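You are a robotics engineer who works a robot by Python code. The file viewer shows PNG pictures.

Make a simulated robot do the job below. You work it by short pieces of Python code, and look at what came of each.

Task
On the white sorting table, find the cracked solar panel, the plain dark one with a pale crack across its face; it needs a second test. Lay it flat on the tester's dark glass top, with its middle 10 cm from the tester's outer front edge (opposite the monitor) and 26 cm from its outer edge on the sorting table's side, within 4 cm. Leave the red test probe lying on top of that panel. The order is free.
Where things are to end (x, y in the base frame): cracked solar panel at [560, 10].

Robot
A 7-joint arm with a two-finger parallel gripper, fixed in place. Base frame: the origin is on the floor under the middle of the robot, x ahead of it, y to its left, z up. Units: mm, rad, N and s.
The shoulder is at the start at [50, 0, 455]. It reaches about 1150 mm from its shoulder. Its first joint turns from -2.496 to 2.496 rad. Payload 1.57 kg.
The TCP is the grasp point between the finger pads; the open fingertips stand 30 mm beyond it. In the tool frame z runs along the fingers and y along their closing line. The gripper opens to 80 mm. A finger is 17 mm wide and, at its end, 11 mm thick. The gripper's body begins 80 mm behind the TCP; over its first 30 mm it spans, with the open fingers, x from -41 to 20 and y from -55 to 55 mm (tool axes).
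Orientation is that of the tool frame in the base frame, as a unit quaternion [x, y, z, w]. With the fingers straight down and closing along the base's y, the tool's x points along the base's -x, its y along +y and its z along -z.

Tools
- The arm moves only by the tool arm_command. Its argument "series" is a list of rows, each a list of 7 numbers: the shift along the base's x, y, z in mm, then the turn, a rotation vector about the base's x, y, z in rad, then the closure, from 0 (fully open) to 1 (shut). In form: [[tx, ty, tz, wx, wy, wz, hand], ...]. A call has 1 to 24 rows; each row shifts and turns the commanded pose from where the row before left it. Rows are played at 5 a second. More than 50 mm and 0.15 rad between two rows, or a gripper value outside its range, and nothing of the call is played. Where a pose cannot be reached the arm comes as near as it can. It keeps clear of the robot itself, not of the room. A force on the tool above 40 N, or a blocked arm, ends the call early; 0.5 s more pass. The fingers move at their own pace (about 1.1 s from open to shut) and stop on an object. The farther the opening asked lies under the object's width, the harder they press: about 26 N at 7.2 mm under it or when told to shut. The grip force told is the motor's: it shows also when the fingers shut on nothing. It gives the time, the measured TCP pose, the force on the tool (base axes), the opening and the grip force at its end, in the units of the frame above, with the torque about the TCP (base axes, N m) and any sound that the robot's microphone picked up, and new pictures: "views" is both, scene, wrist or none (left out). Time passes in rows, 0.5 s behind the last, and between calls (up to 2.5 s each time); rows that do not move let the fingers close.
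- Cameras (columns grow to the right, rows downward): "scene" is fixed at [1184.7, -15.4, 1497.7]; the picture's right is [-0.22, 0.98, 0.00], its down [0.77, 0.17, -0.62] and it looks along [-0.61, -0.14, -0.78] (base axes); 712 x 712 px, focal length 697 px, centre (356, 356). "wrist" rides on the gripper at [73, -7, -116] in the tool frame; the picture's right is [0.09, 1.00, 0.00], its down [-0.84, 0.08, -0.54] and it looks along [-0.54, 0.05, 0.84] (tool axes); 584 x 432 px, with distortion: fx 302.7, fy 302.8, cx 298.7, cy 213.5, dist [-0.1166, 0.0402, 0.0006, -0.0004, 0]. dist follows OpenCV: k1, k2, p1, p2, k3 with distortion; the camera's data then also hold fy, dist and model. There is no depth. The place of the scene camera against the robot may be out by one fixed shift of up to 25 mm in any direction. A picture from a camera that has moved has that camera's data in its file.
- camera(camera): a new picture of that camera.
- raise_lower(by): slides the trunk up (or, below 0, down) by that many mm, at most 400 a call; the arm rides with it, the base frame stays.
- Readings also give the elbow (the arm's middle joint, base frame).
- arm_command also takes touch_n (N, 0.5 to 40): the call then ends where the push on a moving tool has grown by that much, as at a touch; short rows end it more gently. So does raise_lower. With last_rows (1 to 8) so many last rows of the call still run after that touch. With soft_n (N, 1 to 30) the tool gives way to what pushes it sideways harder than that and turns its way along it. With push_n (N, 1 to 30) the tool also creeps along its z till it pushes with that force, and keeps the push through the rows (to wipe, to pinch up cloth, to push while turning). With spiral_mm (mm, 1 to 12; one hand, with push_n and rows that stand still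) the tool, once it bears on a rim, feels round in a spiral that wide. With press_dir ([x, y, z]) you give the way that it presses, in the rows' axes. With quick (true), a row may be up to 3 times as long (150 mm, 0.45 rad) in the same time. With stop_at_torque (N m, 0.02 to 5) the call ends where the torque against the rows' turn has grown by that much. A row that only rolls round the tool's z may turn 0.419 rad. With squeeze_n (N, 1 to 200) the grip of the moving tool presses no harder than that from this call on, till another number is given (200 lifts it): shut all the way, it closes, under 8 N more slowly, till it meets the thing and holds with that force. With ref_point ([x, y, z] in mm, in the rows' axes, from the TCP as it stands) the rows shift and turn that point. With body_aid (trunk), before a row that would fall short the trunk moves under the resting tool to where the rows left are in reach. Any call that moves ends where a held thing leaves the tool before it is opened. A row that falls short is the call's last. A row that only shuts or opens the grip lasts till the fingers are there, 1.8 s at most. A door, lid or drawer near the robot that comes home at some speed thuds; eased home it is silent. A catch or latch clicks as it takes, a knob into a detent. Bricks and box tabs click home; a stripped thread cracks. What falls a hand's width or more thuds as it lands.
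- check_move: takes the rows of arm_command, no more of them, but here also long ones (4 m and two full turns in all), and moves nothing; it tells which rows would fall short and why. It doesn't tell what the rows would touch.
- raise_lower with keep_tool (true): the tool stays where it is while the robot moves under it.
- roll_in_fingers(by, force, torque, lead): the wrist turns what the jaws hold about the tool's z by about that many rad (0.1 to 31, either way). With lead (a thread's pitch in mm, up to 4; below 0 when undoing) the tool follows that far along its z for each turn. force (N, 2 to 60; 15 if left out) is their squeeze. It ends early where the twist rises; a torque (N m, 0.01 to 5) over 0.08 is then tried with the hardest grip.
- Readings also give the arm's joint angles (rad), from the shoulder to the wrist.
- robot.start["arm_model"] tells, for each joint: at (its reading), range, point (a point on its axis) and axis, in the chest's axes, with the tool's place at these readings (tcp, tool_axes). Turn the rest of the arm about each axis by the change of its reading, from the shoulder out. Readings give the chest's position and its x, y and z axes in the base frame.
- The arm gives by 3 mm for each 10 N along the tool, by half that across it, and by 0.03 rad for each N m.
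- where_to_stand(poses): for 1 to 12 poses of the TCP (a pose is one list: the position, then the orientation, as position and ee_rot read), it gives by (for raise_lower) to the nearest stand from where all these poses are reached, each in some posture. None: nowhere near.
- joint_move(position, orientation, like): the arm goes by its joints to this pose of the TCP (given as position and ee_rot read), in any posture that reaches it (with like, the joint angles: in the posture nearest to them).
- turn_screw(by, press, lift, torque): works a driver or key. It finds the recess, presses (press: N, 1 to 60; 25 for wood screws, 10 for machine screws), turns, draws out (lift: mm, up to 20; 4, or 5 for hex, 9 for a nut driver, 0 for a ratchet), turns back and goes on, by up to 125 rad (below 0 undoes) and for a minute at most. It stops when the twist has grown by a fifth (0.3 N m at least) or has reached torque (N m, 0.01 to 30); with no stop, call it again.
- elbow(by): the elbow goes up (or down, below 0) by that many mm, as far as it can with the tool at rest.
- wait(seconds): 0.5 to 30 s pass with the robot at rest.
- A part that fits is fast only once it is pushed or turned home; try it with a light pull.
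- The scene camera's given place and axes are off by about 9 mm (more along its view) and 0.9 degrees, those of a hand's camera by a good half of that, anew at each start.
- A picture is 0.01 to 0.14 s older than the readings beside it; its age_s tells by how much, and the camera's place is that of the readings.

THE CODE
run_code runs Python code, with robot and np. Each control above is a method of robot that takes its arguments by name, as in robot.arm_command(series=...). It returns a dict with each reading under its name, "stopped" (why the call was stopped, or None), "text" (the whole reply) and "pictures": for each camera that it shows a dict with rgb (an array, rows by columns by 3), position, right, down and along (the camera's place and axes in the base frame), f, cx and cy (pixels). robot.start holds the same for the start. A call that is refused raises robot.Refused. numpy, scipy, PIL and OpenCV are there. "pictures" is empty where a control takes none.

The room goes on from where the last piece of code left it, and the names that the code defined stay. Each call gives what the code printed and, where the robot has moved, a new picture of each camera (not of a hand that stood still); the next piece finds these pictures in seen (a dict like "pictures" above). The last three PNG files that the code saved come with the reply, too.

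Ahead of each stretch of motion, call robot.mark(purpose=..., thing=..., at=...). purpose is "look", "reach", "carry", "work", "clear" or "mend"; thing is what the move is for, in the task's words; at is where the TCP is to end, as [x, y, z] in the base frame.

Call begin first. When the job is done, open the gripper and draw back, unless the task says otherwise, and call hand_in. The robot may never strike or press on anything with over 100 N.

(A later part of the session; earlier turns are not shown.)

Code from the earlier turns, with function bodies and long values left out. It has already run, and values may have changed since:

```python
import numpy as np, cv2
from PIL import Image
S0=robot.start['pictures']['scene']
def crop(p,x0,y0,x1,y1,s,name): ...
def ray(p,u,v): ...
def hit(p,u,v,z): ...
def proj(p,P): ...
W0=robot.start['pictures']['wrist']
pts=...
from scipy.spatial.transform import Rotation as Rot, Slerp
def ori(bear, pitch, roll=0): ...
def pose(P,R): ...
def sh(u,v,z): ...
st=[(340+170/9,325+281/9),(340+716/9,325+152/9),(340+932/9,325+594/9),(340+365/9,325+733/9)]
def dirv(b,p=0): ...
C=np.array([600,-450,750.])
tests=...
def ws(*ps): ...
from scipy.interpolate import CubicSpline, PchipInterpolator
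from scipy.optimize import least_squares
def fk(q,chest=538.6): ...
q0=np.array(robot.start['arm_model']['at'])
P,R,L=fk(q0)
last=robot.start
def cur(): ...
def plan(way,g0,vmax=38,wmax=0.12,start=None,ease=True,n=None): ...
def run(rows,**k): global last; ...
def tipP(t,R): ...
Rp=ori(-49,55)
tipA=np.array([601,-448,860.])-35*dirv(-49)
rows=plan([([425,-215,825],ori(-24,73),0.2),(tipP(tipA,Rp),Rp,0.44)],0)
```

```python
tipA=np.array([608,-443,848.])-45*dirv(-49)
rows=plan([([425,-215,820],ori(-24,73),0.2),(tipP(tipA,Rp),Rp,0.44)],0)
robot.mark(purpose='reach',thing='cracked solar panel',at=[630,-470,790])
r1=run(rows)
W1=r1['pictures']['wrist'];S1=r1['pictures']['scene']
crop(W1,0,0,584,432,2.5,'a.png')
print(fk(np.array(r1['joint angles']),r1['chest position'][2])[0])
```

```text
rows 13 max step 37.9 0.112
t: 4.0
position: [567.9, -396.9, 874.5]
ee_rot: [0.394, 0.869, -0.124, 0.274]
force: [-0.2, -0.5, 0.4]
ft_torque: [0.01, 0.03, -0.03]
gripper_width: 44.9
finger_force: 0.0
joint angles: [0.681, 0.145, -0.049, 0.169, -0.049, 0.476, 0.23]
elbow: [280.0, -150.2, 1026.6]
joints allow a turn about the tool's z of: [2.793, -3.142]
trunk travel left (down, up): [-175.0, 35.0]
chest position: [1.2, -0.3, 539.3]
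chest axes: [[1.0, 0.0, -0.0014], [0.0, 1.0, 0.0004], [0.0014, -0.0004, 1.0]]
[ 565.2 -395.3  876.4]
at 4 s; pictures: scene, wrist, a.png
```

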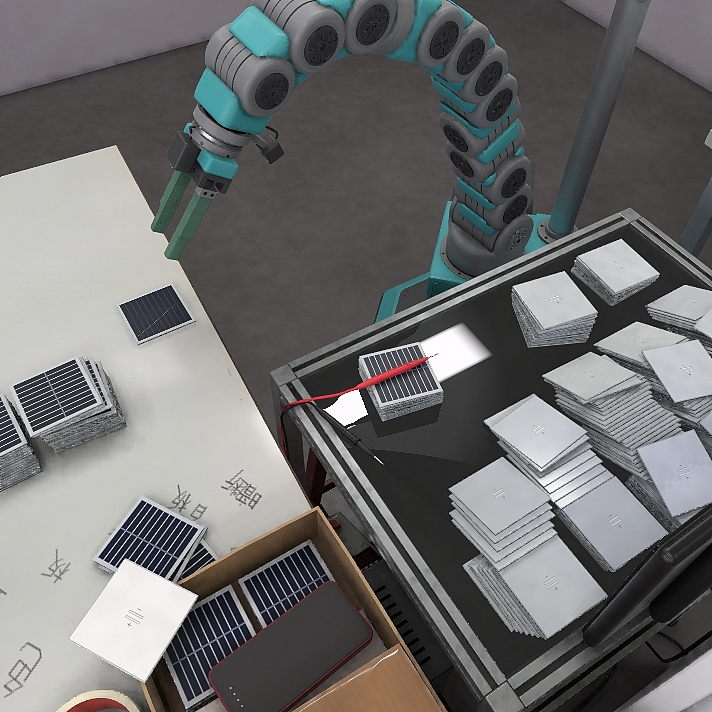

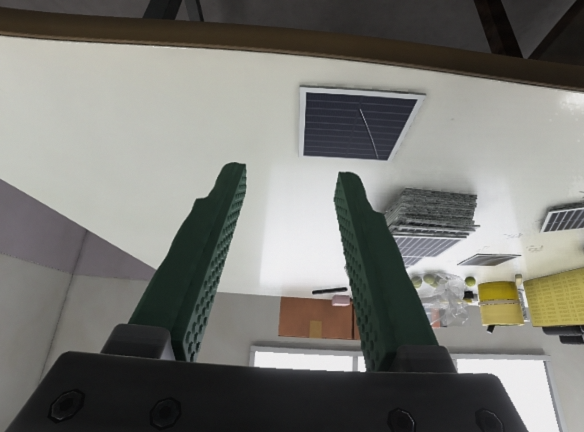

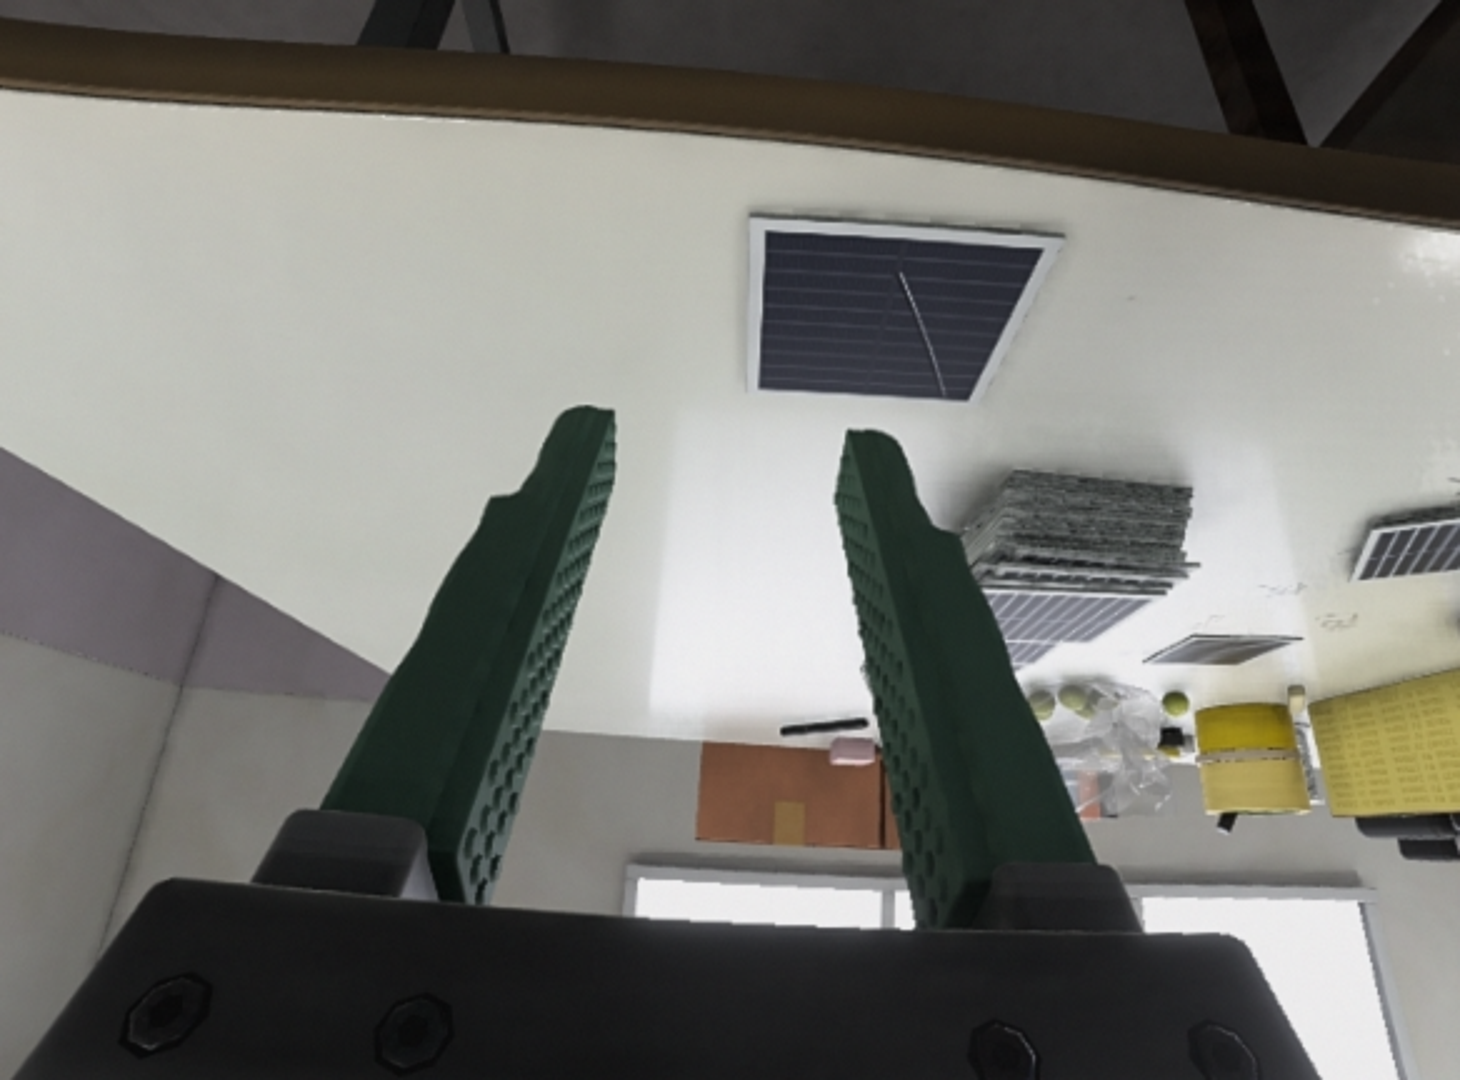

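```python
crop(W1,285,60,445,180,9,'a.png')
crop(S1,110,220,210,355,9,'b.png')
crop(W1,190,145,400,235,7,'c.png')
```

```text
at 4 s; pictures: a.png, b.png, c.png
```

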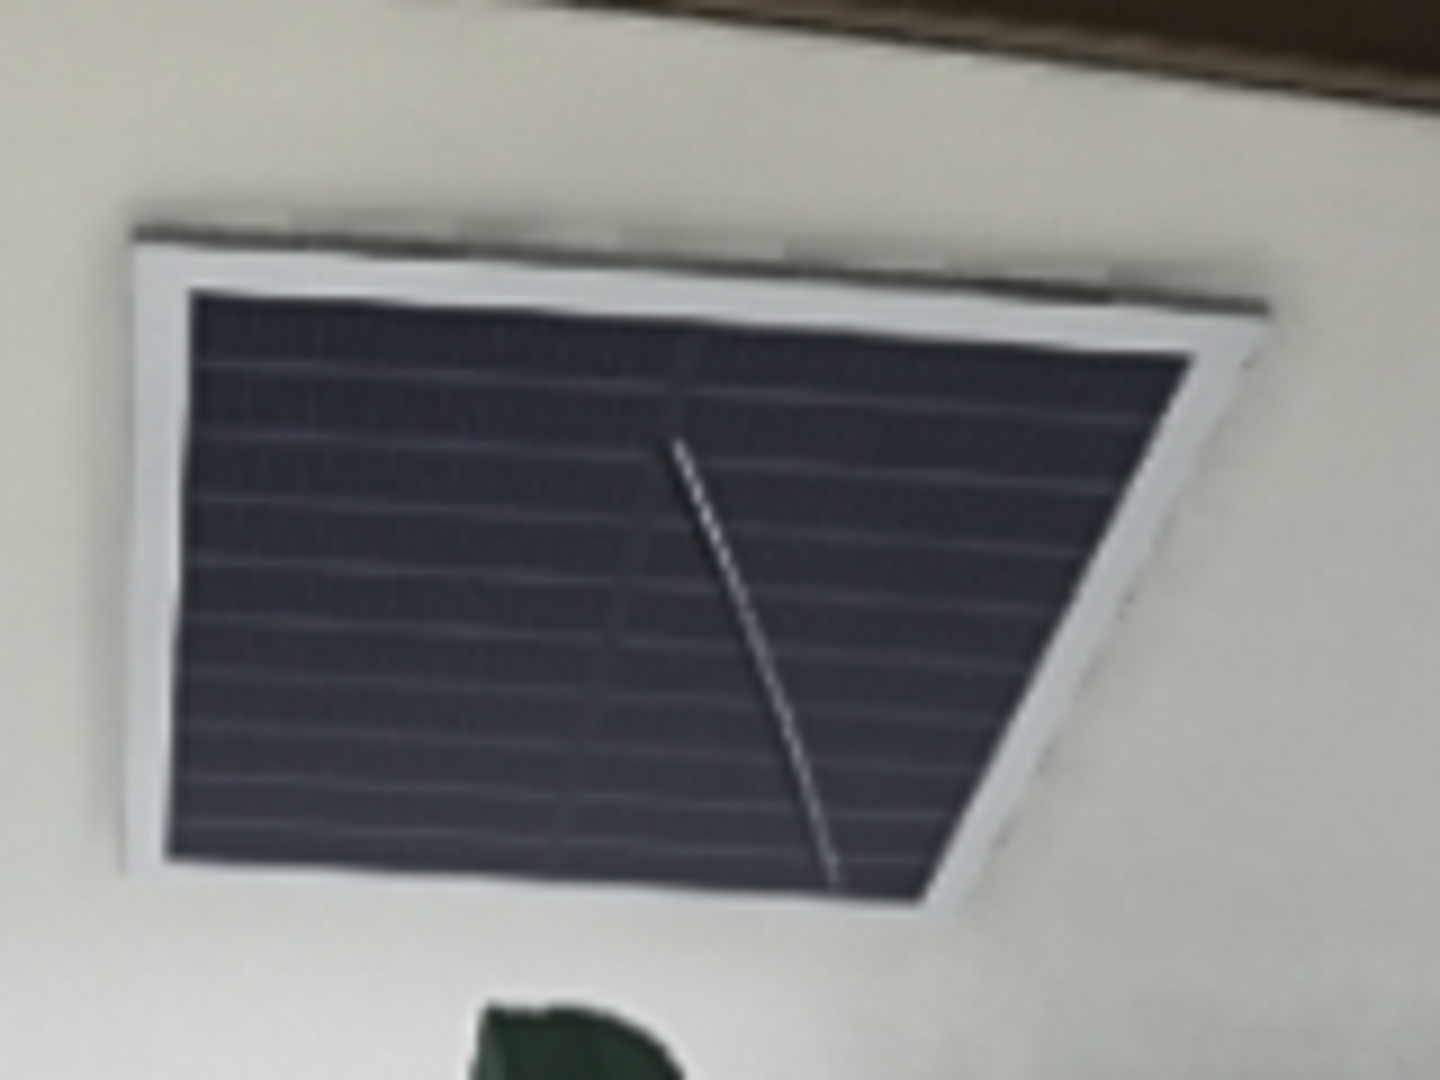

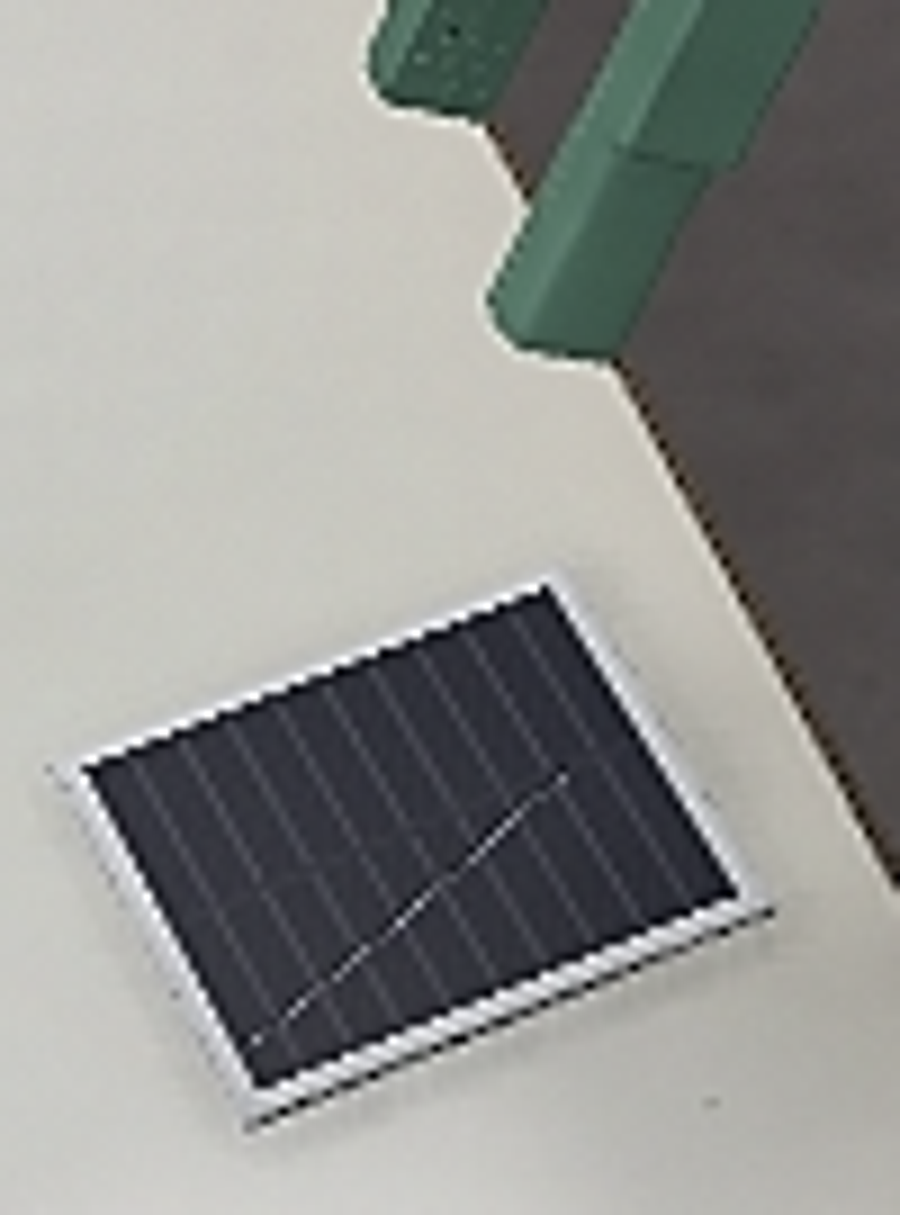

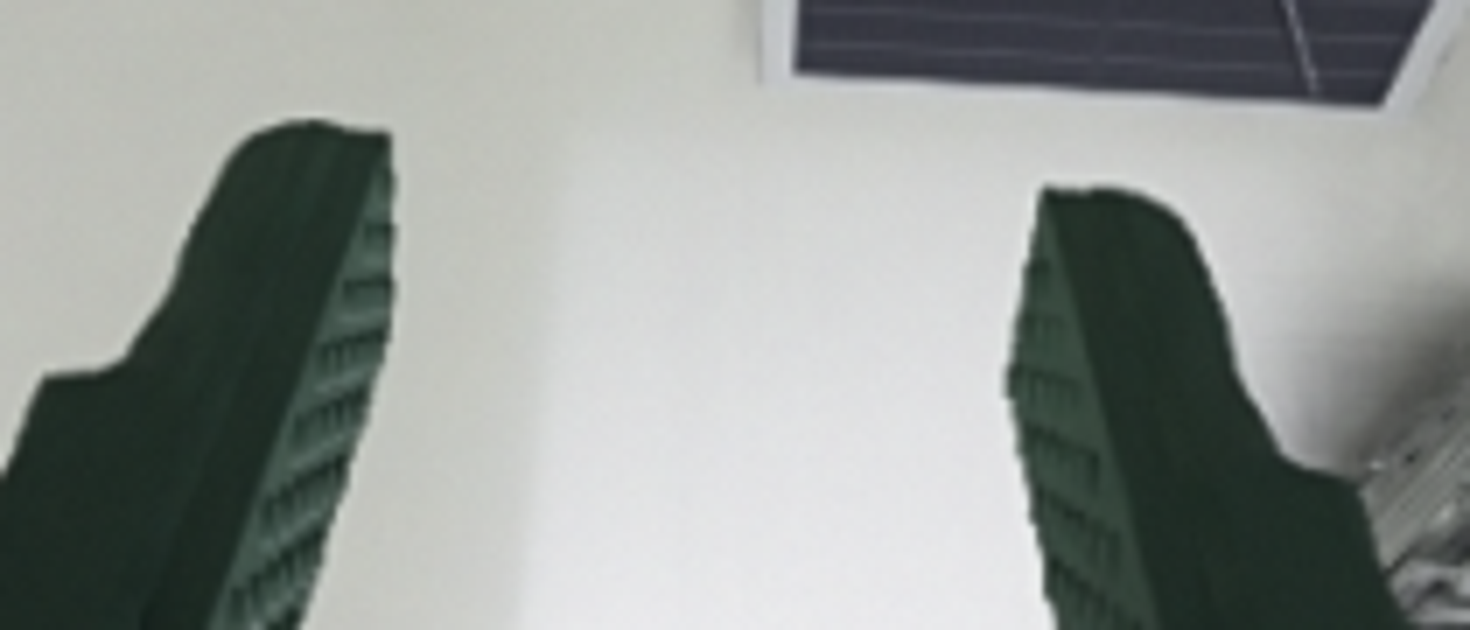

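```python
def tp(r,v): return np.array(r['position'])+Rot.from_quat(r['ee_rot']).apply(v)
r0=robot.start
def corr(p,x):
    Rm=np.c_[p['right'],p['down'],p['along']]
    Rm2=Rot.from_matrix(Rm).as_matrix()@Rot.from_rotvec(x[3:6]).as_matrix()
    q=dict(p); q['position']=p['position']+Rm@x[:3]; q['right'],q['down'],q['along']=Rm2.T
    return q
def sq(c,yaw,s):
    a=dirv(yaw); b=dirv(yaw+90)
    return [c+s/2*(a-b),c+s/2*(-a-b),c+s/2*(-a+b),c+s/2*(a+b)]  # far-right, near-right, near-left, far-left (robot view)
sc_in=[(110+80/9,220+768/9),(110+548/9,220+584/9),(110+742/9,220+893/9),(110+257/9,220+1090/9)]
w1_in=[(285+164/9,60+860/9),(285+191/9,60+290/9),(285+1197/9,60+355/9),(285+922/9,60+906/9)]
def linedist(p,A,B,uv):
    o,d=ray(p,*uv); n=np.cross(A-o,B-o); n/=np.linalg.norm(n); return (n@d)*p['f']
tab_w1=[(0.4,88/2.5),(400/2.5,115/2.5),(285+560/9,60+3/9),(285+1430/9,60+115/9),(1455/2.5,229/2.5)]
tab_s=[(116.5,145),(110+487/9,220+125/9),(110+895/9,220+890/9),(312,505)]
extra=[]
def res(x):
    xs,xw=x[:6],x[6:12]; c=x[12:15]; yaw,s=x[15:17]; tb,td=x[17:19]; zt=x[19]; hw=x[20]; ft=x[21:23]
    cs=corr(S0,xs); w0=corr(W0,xw); w1=corr(W1,xw)
    r=list(xs[:3]/15)+list(xs[3:]/0.011)+list(xw[:3]/3)+list(xw[3:]/0.006)+[(hw-7.5)/1.5]
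    for P,a,b in zip(sq(c,yaw,s),sc_in,w1_in):
        r+=list((proj(cs,P)-a)/0.4)+list((proj(w1,P)-b)/0.5)
    for cam,rr,v,uv,sg in [(w1,r1,[hw,-22.45,30],(245.7,164.0),1.5),(w1,r1,[hw,22.45,30],(339.0,171.9),1.5),(w0,r0,[hw,-40.2,30],(210.8,161.2),1.5),(w0,r0,[hw,40.2,30],(372.8,174.8),1.5),
        (cs,r1,[-hw,-22.45,30],(110+385/9,220+100/9),1),(cs,r1,[hw,-22.45,30],(110+487/9,220+122/9),1),(cs,r1,[hw,28,30],(110+612/9,220+362/9),1.5),(cs,r0,[-hw,-40.2,30],(400,264),1),(cs,r0,[-hw,40.2,30],(452.6,273.1),1)]:
        r+=list((proj(cam,tp(rr,v))-uv)/sg)
    A=td*dirv(tb)+[0,0,c[2]-2.5]; B=A+100*dirv(tb+90)
    r+=[linedist(w1,A,B,uv)/1 for uv in tab_w1]+[linedist(cs,A,B,uv)/1 for uv in tab_s]
    A2=ft[1]*dirv(ft[0])+[0,0,zt]; B2=A2+100*dirv(ft[0]+90)
    r+=[linedist(w0,A2,B2,uv)/1 for uv in [(300+130/5,220+750/5),(300+1418/5,220+135/5)]]+[linedist(cs,A2,B2,uv)/1 for uv in [(270.3,372.5),(490+700/5,190+87/5)]]
    for f in extra: r+=f(x)
    return np.array(r)
x0=np.r_[np.zeros(12),608,-443,765,-45,76,-49,660,754,7.5,44,310]
sol=least_squares(res,x0,x_scale='jac'); X=sol.x
np.set_printoptions(precision=2)
sd=np.sqrt(np.diag(np.linalg.inv(sol.jac.T@sol.jac)))
print(X[:3],np.degrees(X[3:6]),X[6:9],np.degrees(X[9:12]));print(X[12:],sd[12:]);print(sol.fun)
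w1=corr(W1,X[6:12])
oc=[hit(w1,285+u/9,60+v/9,X[14]) for u,v in [(127,880),(133,241),(1270,316),(952,924)]]
print(oc,[np.linalg.norm(oc[i]-oc[i-1]) for i in range(4)],[q@dirv(X[17])-X[18] for q in oc])
```

```text
[-6.37 14.27 36.04] [ 0.23  0.21 -1.14] [ 4.14 -0.2   7.32] [0.16 0.17 0.01]
[ 638.25 -411.23  781.04  -45.06   72.22  -48.24  672.34  749.64    8.2    45.07  302.29] [0.74 0.66 0.94 0.31 0.47 0.3  1.26 1.25 0.65 0.3  2.56]
[-0.42  0.95  2.4   0.36  0.33 -1.81  1.38 -0.07  2.44  0.46  0.51  0.02  0.47  0.65 -0.67 -0.47 -0.21 -0.14  0.21 -0.85  0.39 -0.72  0.44  0.58
  0.74  0.67  0.49  0.46 -0.69  1.62  0.38 -1.18  0.12  1.15 -0.61 -0.59 -0.57 -0.14  0.2   0.07  0.14 -0.83 -1.75  0.5  -0.29 -0.64 -0.31 -0.11
  0.15  0.04  0.3  -0.05 -0.63 -0.08  0.65 -0.55  0.04 -0.03 -0.01  0.02]
[array([ 638.66, -467.34,  781.04]), array([ 581.23, -410.72,  781.04]), array([ 637.49, -354.53,  781.04]), array([ 694.26, -411.05,  781.04])] [np.float64(79.11510561331369), np.float64(80.64140492665796), np.float64(79.50635161464203), np.float64(80.10958521296811)] [np.float64(101.626382642316), np.float64(21.147540578354892), np.float64(16.707407061092795), np.float64(96.67924441120829)]
at 4 s; pictures: none, as the robot has not moved
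```

```python
C=np.array([638.2,-411.2,778.5]); bt=-48.2; a=dirv(bt)
def cornerP(c,R): return np.array(c,float)-R.apply([8.5,0,30])
for pit in (55,52,50):
    R=ori(bt,pit)
    rows=plan([(cornerP(C+52*a+[0,0,22],R),R,0.44),(cornerP(C+52*a+[0,0,-8],R),R,0.44),(cornerP(C-10*a,R),R,0.44)],0.44)
    print(pit,robot.check_move(series=rows)['text'])
def ik(P,R,q,chest=539,w=0.02):
    lo,hi=np.array(robot.start['arm_model']['range']).T
    sc=np.array([1,3,2,4,1,3,1])
    def f(x):
        p,r,_=fk(x,chest); return np.r_[(p-P),(r*R.inv()).as_rotvec()*300,w*(x-q)*sc*10]
    s=least_squares(f,np.clip(q,lo+1e-3,hi-1e-3),bounds=(lo,hi)); return s.x,np.linalg.norm(s.fun[:6])
q=np.array(last['joint angles'])
for pit in (55,52,50):
    R=ori(bt,pit); print(ik(cornerP(C+52*a+[0,0,22],R),R,q))
```

```text
rows 8 max step 37.2 0.003
55 every row is in reach
rows 8 max step 37.0 0.016
52 every row is in reach
rows 8 max step 36.8 0.026
50 every row is in reach
(array([ 0.6 ,  0.3 , -0.03, -0.01, -0.13,  0.56,  0.23]), np.float64(0.0016929367622954034))
(array([ 0.64,  0.26, -0.05,  0.07, -0.11,  0.49,  0.27]), np.float64(0.00047514523999480556))
(array([ 0.65,  0.24, -0.06,  0.1 , -0.1 ,  0.45,  0.28]), np.float64(0.00023172063239048038))
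at 4 s; pictures: scene, wrist
```

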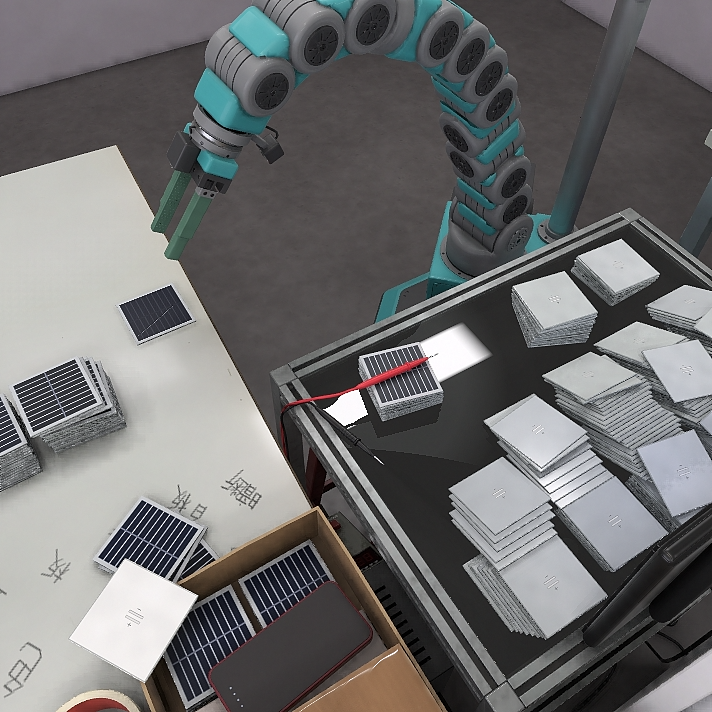

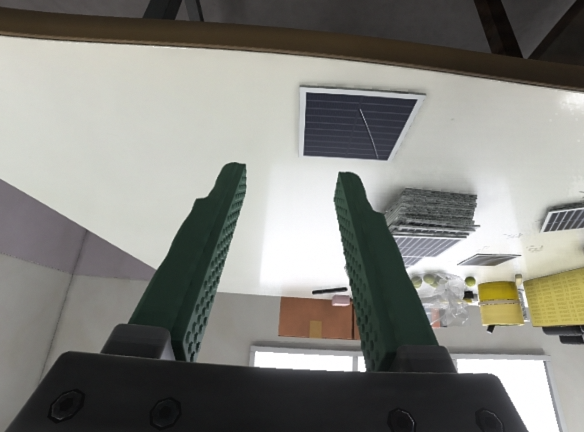

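```python
Rp=ori(bt,52)
robot.mark(purpose='reach',thing='cracked solar panel',at=[float(v) for v in cornerP(C+51*a,Rp)])
rows=plan([(cornerP(C+51*a+[0,0,18],Rp),Rp,0.44)],0.44,vmax=32)
r2=run(rows); print(cornerP(C+51*a+[0,0,18],Rp))
W2=r2['pictures']['wrist'];S2=r2['pictures']['scene']
crop(W2,140,0,460,220,4.5,'a.png')
crop(S2,90,240,210,355,9,'b.png')
```

```text
rows 6 max step 27.8 0.013
t: 5.7
position: [662.4, -440.9, 824.3]
ee_rot: [0.388, 0.862, -0.134, 0.296]
force: [0.0, -0.3, 0.8]
ft_torque: [0.0, 0.0, 0.0]
gripper_width: 44.9
finger_force: 0.0
joint angles: [0.681, 0.246, -0.07, 0.087, -0.079, 0.471, 0.281]
elbow: [363.0, -193.8, 963.3]
joints allow a turn about the tool's z of: [2.967, -3.316]
trunk travel left (down, up): [-175.0, 35.0]
chest position: [1.5, -0.5, 539.4]
chest axes: [[1.0, 0.0, -0.0019], [0.0, 1.0, 0.0007], [0.0019, -0.0007, 1.0]]
[ 664.35 -440.44  825.37]
at 6 s; pictures: scene, wrist, a.png, b.png
```

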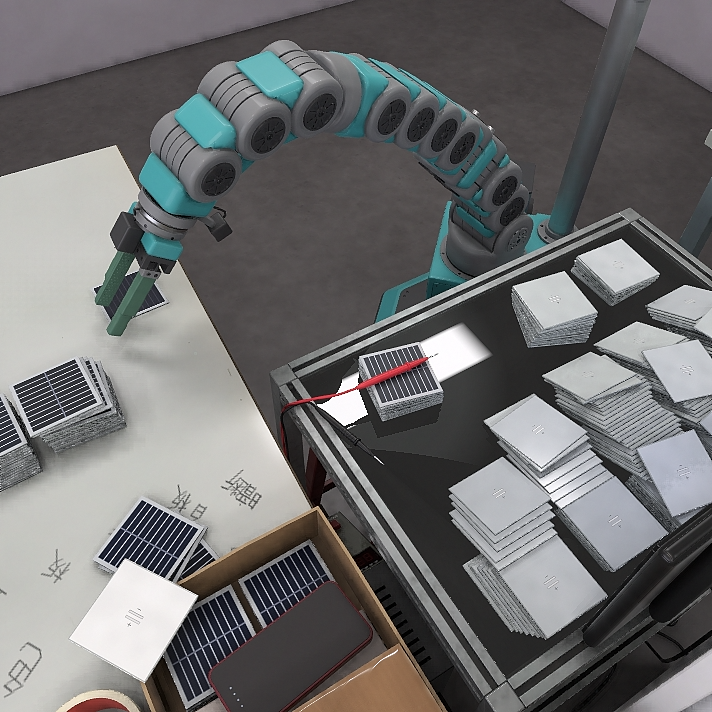

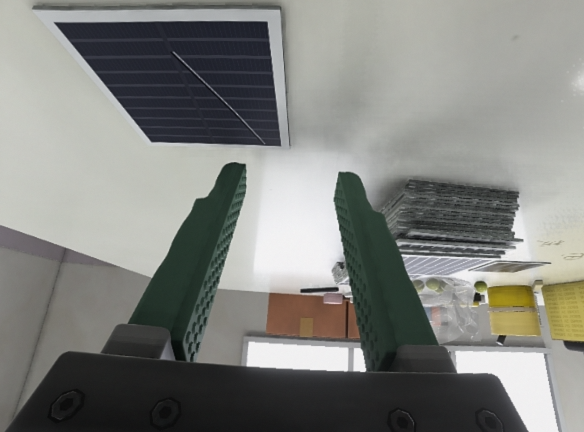

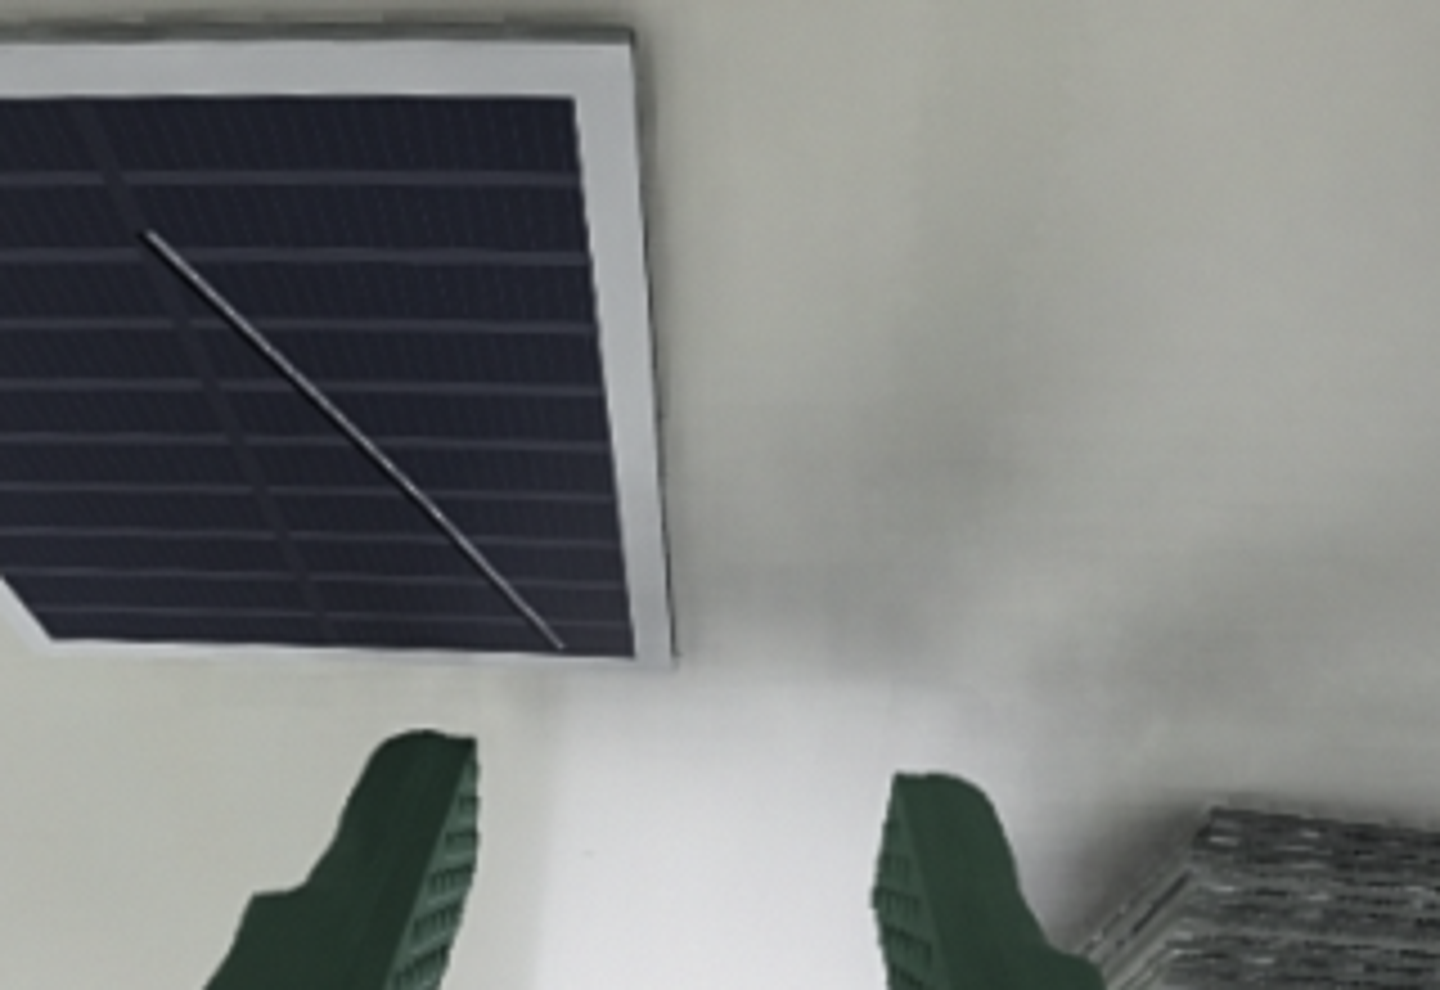

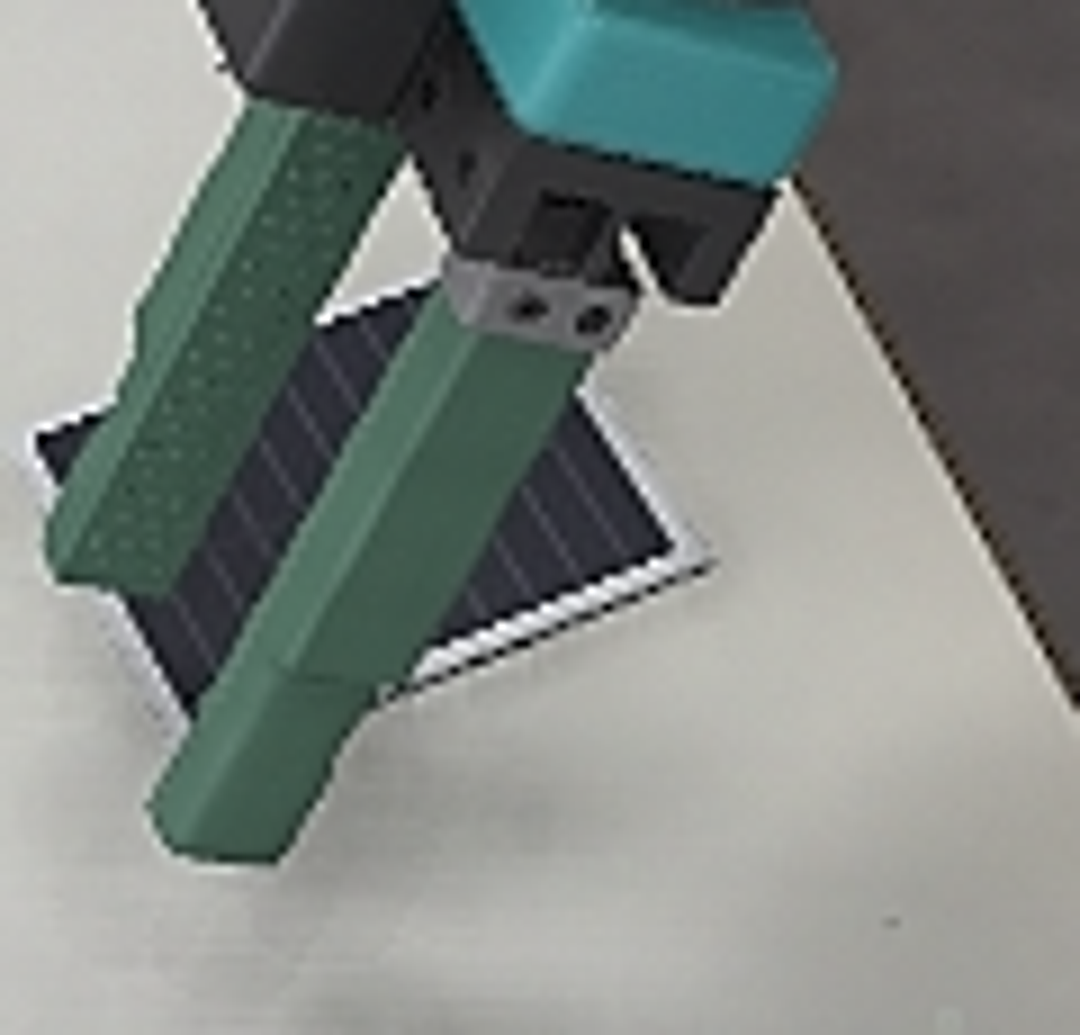

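```python
W2b=robot.camera(camera='wrist')['pictures']['wrist']; S2b=robot.camera(camera='scene')['pictures']['scene']
print(np.abs(W2b['rgb'].astype(int)-W2['rgb']).mean())
crop(W2b,20,0,310,170,5,'a.png')
d=np.abs(S2b['rgb'].astype(int)-S0['rgb']).max(2); Image.fromarray(np.clip(d*3,0,255).astype(np.uint8)).save('b.png')
crop(W2b,360,160,584,300,6,'c.png')
```

```text
4.069958407322848
at 6 s; pictures: a.png, b.png, c.png
```

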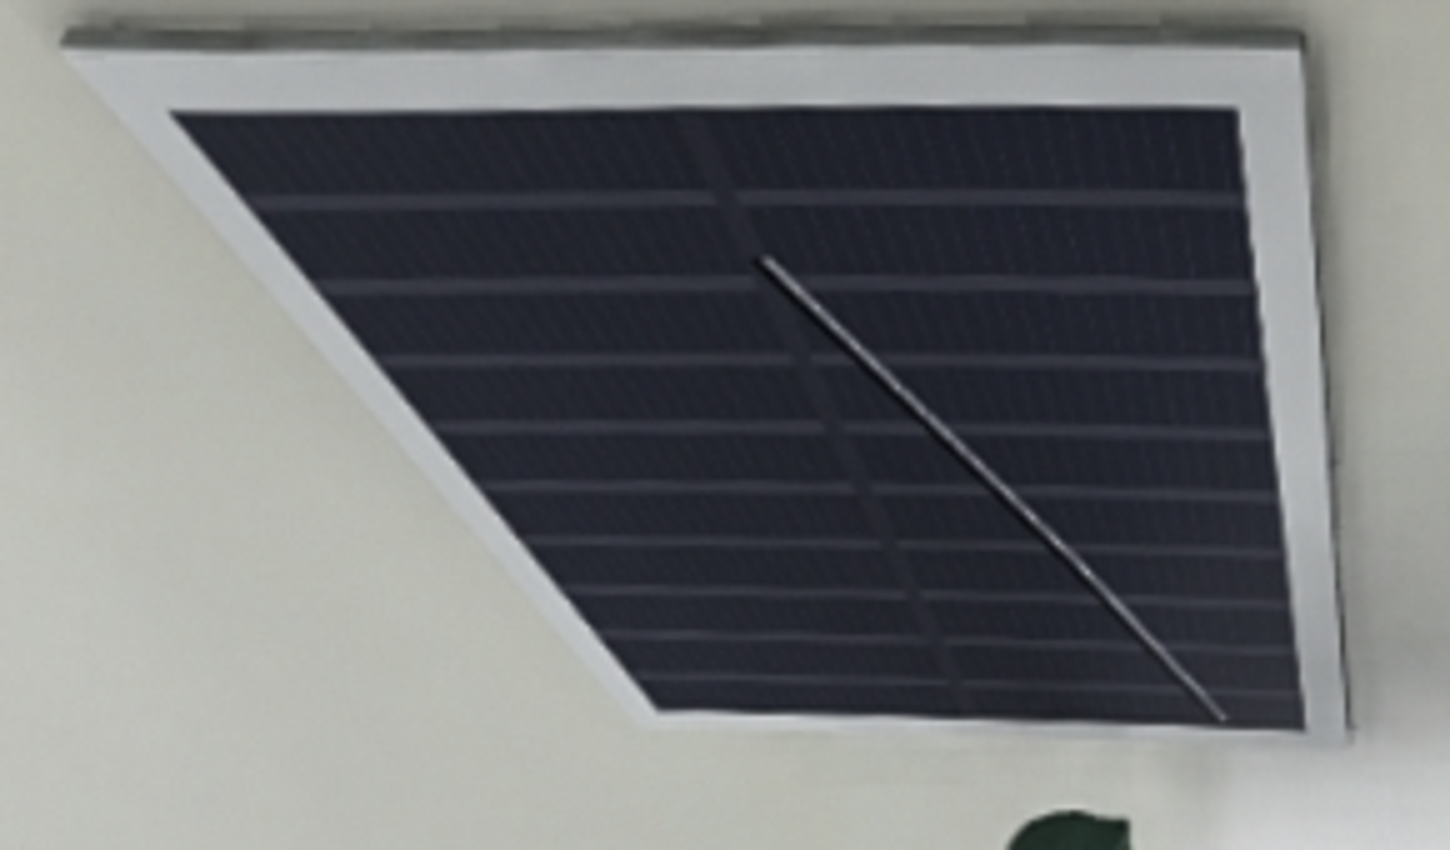

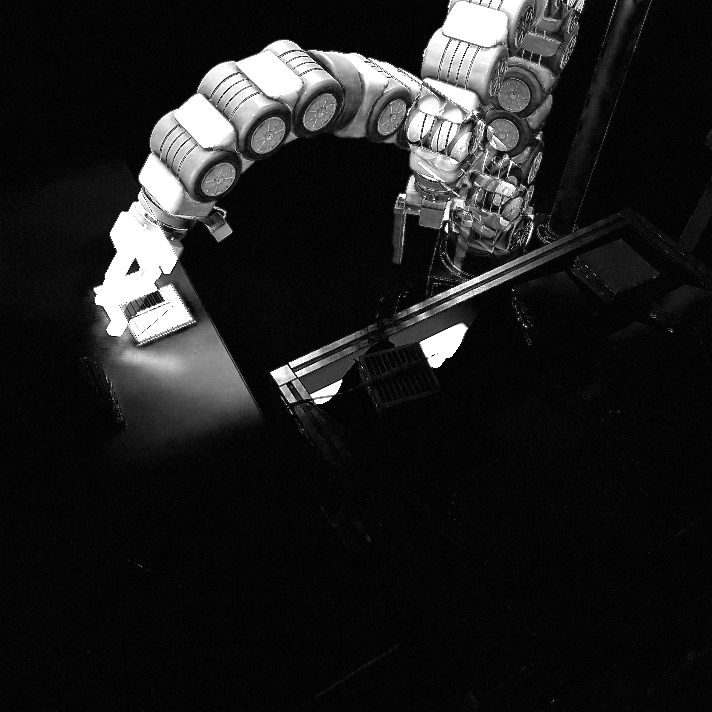

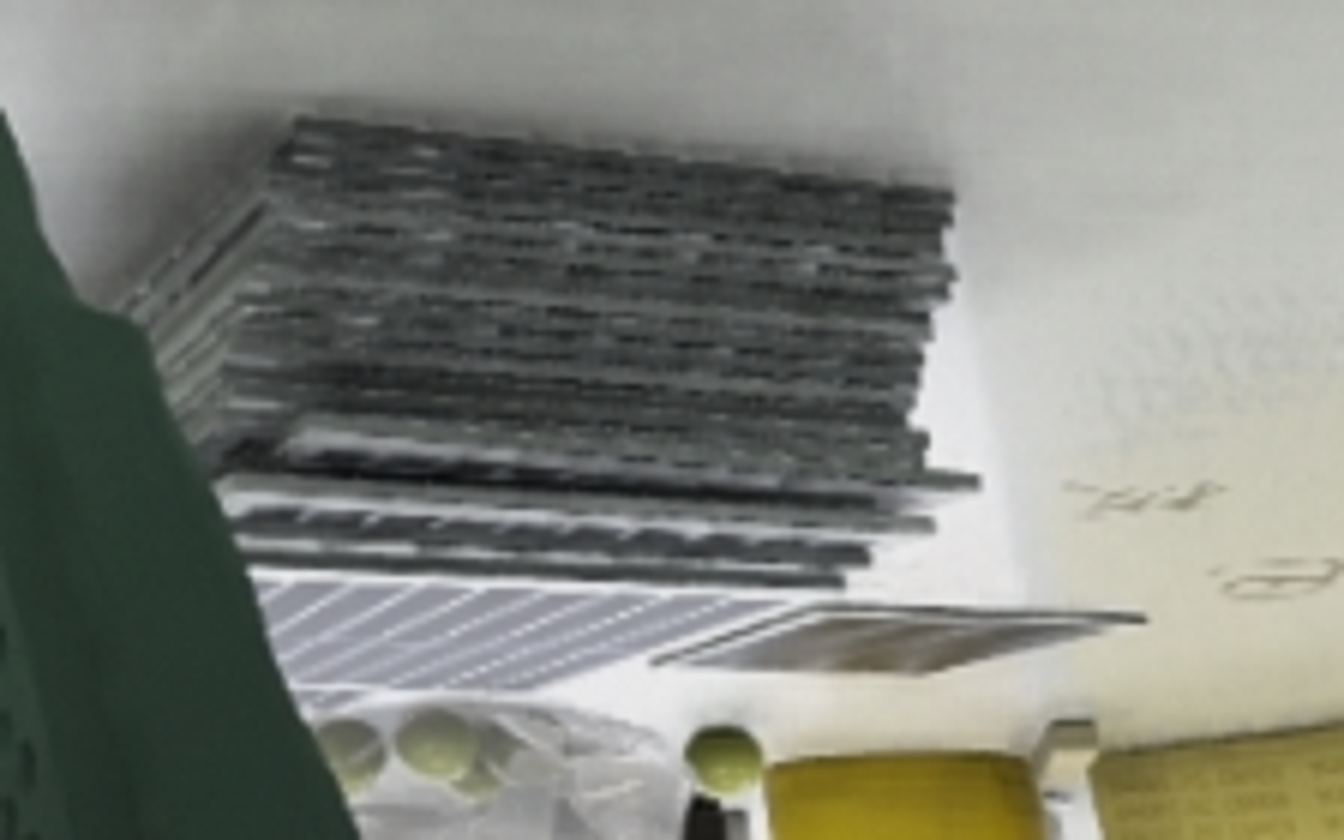

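```python
w2_in=[(20+657/5,710/5),(20+169/5,111/5),(20+1238/5,107/5),(20+1305/5,730/5)]
s2_in={0:(90+32/9,240+435/9),2:(90+676/9,240+547/9)}
def ex2(x):
    cs=corr(S0,x[:6]); w2=corr(W2b,x[6:12]); w1=corr(W1,x[6:12]); c=np.array([x[23],x[24],x[14]]); r=[]
    for i,P in enumerate(sq(c,x[25],x[16])):
        r+=list((proj(w2,P)-w2_in[i])/0.7)
        if i in s2_in: r+=list((proj(cs,P)-s2_in[i])/0.4)
    sp=np.array([x[26],x[27],x[14]-2])
    r+=list((proj(cs,sp)-(189.1,342.4))/0.5)+list((proj(w1,sp)-(452.4,119.2))/0.8)+list((proj(w2,sp)-(515.3,38.3))/1.2)
    hw=x[20]
    r+=list((proj(cs,tp(r2,[-hw,-22.45,30]))-(90+60/9,240+580/9))/1)+list((proj(cs,tp(r2,[hw,-22.45,30]))-(90+165/9,240+600/9))/1)+list((proj(cs,tp(r2,[hw,28,30]))-(90+278/9,240+865/9))/1.5)
    return r
extra=[ex2]
sol=least_squares(res,np.r_[X[:23],610,-445,-45,720,-360],x_scale='jac'); X=sol.x
sd=np.sqrt(np.diag(np.linalg.inv(sol.jac.T@sol.jac)))
print(X[:3],np.degrees(X[3:6]),X[6:9],np.degrees(X[9:12]));print(X[12:],sd[12:]);print(sol.fun)
w2=corr(W2b,X[6:12])
oc=[hit(w2,20+u/5,v/5,X[14]) for u,v in [(640,728),(63,50),(1300,48),(1349,742)]]
print(oc,[np.linalg.norm(oc[i]-oc[i-1]) for i in range(4)],[q@dirv(X[17])-X[18] for q in oc])
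print('corner now',tp(r2,[8.5,0,30]),tp(r2,[8.5,0,30])@dirv(X[17])-X[18])
```

```text
[-10.55   9.04  39.32] [-0.02  0.42 -1.14] [4.56 0.89 8.06] [ 0.53 -0.01 -0.07]
[ 637.23 -411.09  781.35  -45.18   71.59  -48.28  672.01  749.68    8.04   44.94  301.93  616.23 -457.31  -43.71  672.05 -350.67] [0.51 0.49 0.63 0.25 0.36 0.24 0.94 1.1  0.5  0.27 2.41 0.48 0.6  0.24 0.69 0.59]
[-0.7   0.6   2.62 -0.04  0.67 -1.8   1.52  0.3   2.69  1.54 -0.02 -0.21  0.36  0.89 -0.59 -0.25 -0.14 -0.42  0.49 -0.66 -0.21 -1.08  0.84 -0.01
  0.41  0.92  0.66  0.36 -0.34  1.63  0.25 -0.98  0.07  1.12 -0.78 -0.29 -0.58 -0.5   0.61 -0.46  0.48 -1.06 -1.35  0.79 -0.3  -0.19 -0.23  0.06
  0.32  0.19  0.42  0.03 -0.99 -0.4   0.37 -0.71  0.   -0.   -0.    0.   -0.73 -0.06 -0.04 -0.25 -0.01  0.18 -0.13  0.18  0.42 -0.06  0.9   0.2
  0.49 -0.65  0.08 -0.08  0.04  0.61 -0.1  -0.05  0.21 -0.39 -0.62 -2.03]
[array([ 617.67, -513.1 ,  781.35]), array([ 560.22, -458.35,  781.35]), array([ 615.02, -400.86,  781.35]), array([ 671.09, -454.4 ,  781.35])] [np.float64(79.36850075826287), np.float64(79.3582874285883), np.float64(79.42109968534639), np.float64(77.5334985299324)] [np.float64(122.03799383208434), np.float64(42.94154311939087), np.float64(36.496865124743636), np.float64(113.78048205337018)]
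corner now [ 670.15 -449.72  795.41] 109.65832069072223
at 6 s; pictures: none, as the robot has not moved
```

```python
bt=-48.3; a=dirv(bt); lat=dirv(bt+90); TD=X[18]
C=np.array([616.2,-457.3,779.3]); Rp=ori(bt,52)
cb=C+51*a
print(cb@a-TD)
mid=(tp(r2,[8.5,0,30])+cb)/2+5*a; mid[2]=796
rows=plan([(cornerP(mid,Rp),Rp,0.44),(cornerP(cb+[0,0,10],Rp),Rp,0.44)],0.44,vmax=20)
chk=robot.check_move(series=rows+[[0,0,-14,0,0,0,0.44]])['text'];print(chk)
if chk.startswith('every'):
    robot.mark(purpose='reach',thing='cracked solar panel',at=[float(v) for v in cornerP(cb,Rp)])
    r3=run(rows); print(cornerP(cb+[0,0,10],Rp))
    W3=r3['pictures']['wrist'];S3=r3['pictures']['scene']
    crop(W3,140,0,460,220,4.5,'a.png')
    crop(S3,60,230,180,345,9,'b.png')
```

```text
130.34557139568597
rows 5 max step 15.4 0.002
every row is in reach
t: 7.3
position: [642.1, -486.3, 816.5]
ee_rot: [0.388, 0.862, -0.134, 0.297]
force: [0.5, -0.7, 0.4]
ft_torque: [0.01, 0.0, 0.01]
gripper_width: 44.9
finger_force: 0.0
joint angles: [0.7, 0.258, -0.035, 0.077, -0.082, 0.468, 0.199]
elbow: [353.9, -226.9, 953.5]
joints allow a turn about the tool's z of: [2.793, -3.316]
trunk travel left (down, up): [-175.0, 35.0]
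chest position: [1.5, -0.6, 539.3]
chest axes: [[1.0, 0.0, -0.0019], [0.0, 1.0, 0.001], [0.0019, -0.001, 1.0]]
[ 642.3  -486.59  818.17]
at 7 s; pictures: scene, wrist, a.png, b.png
```

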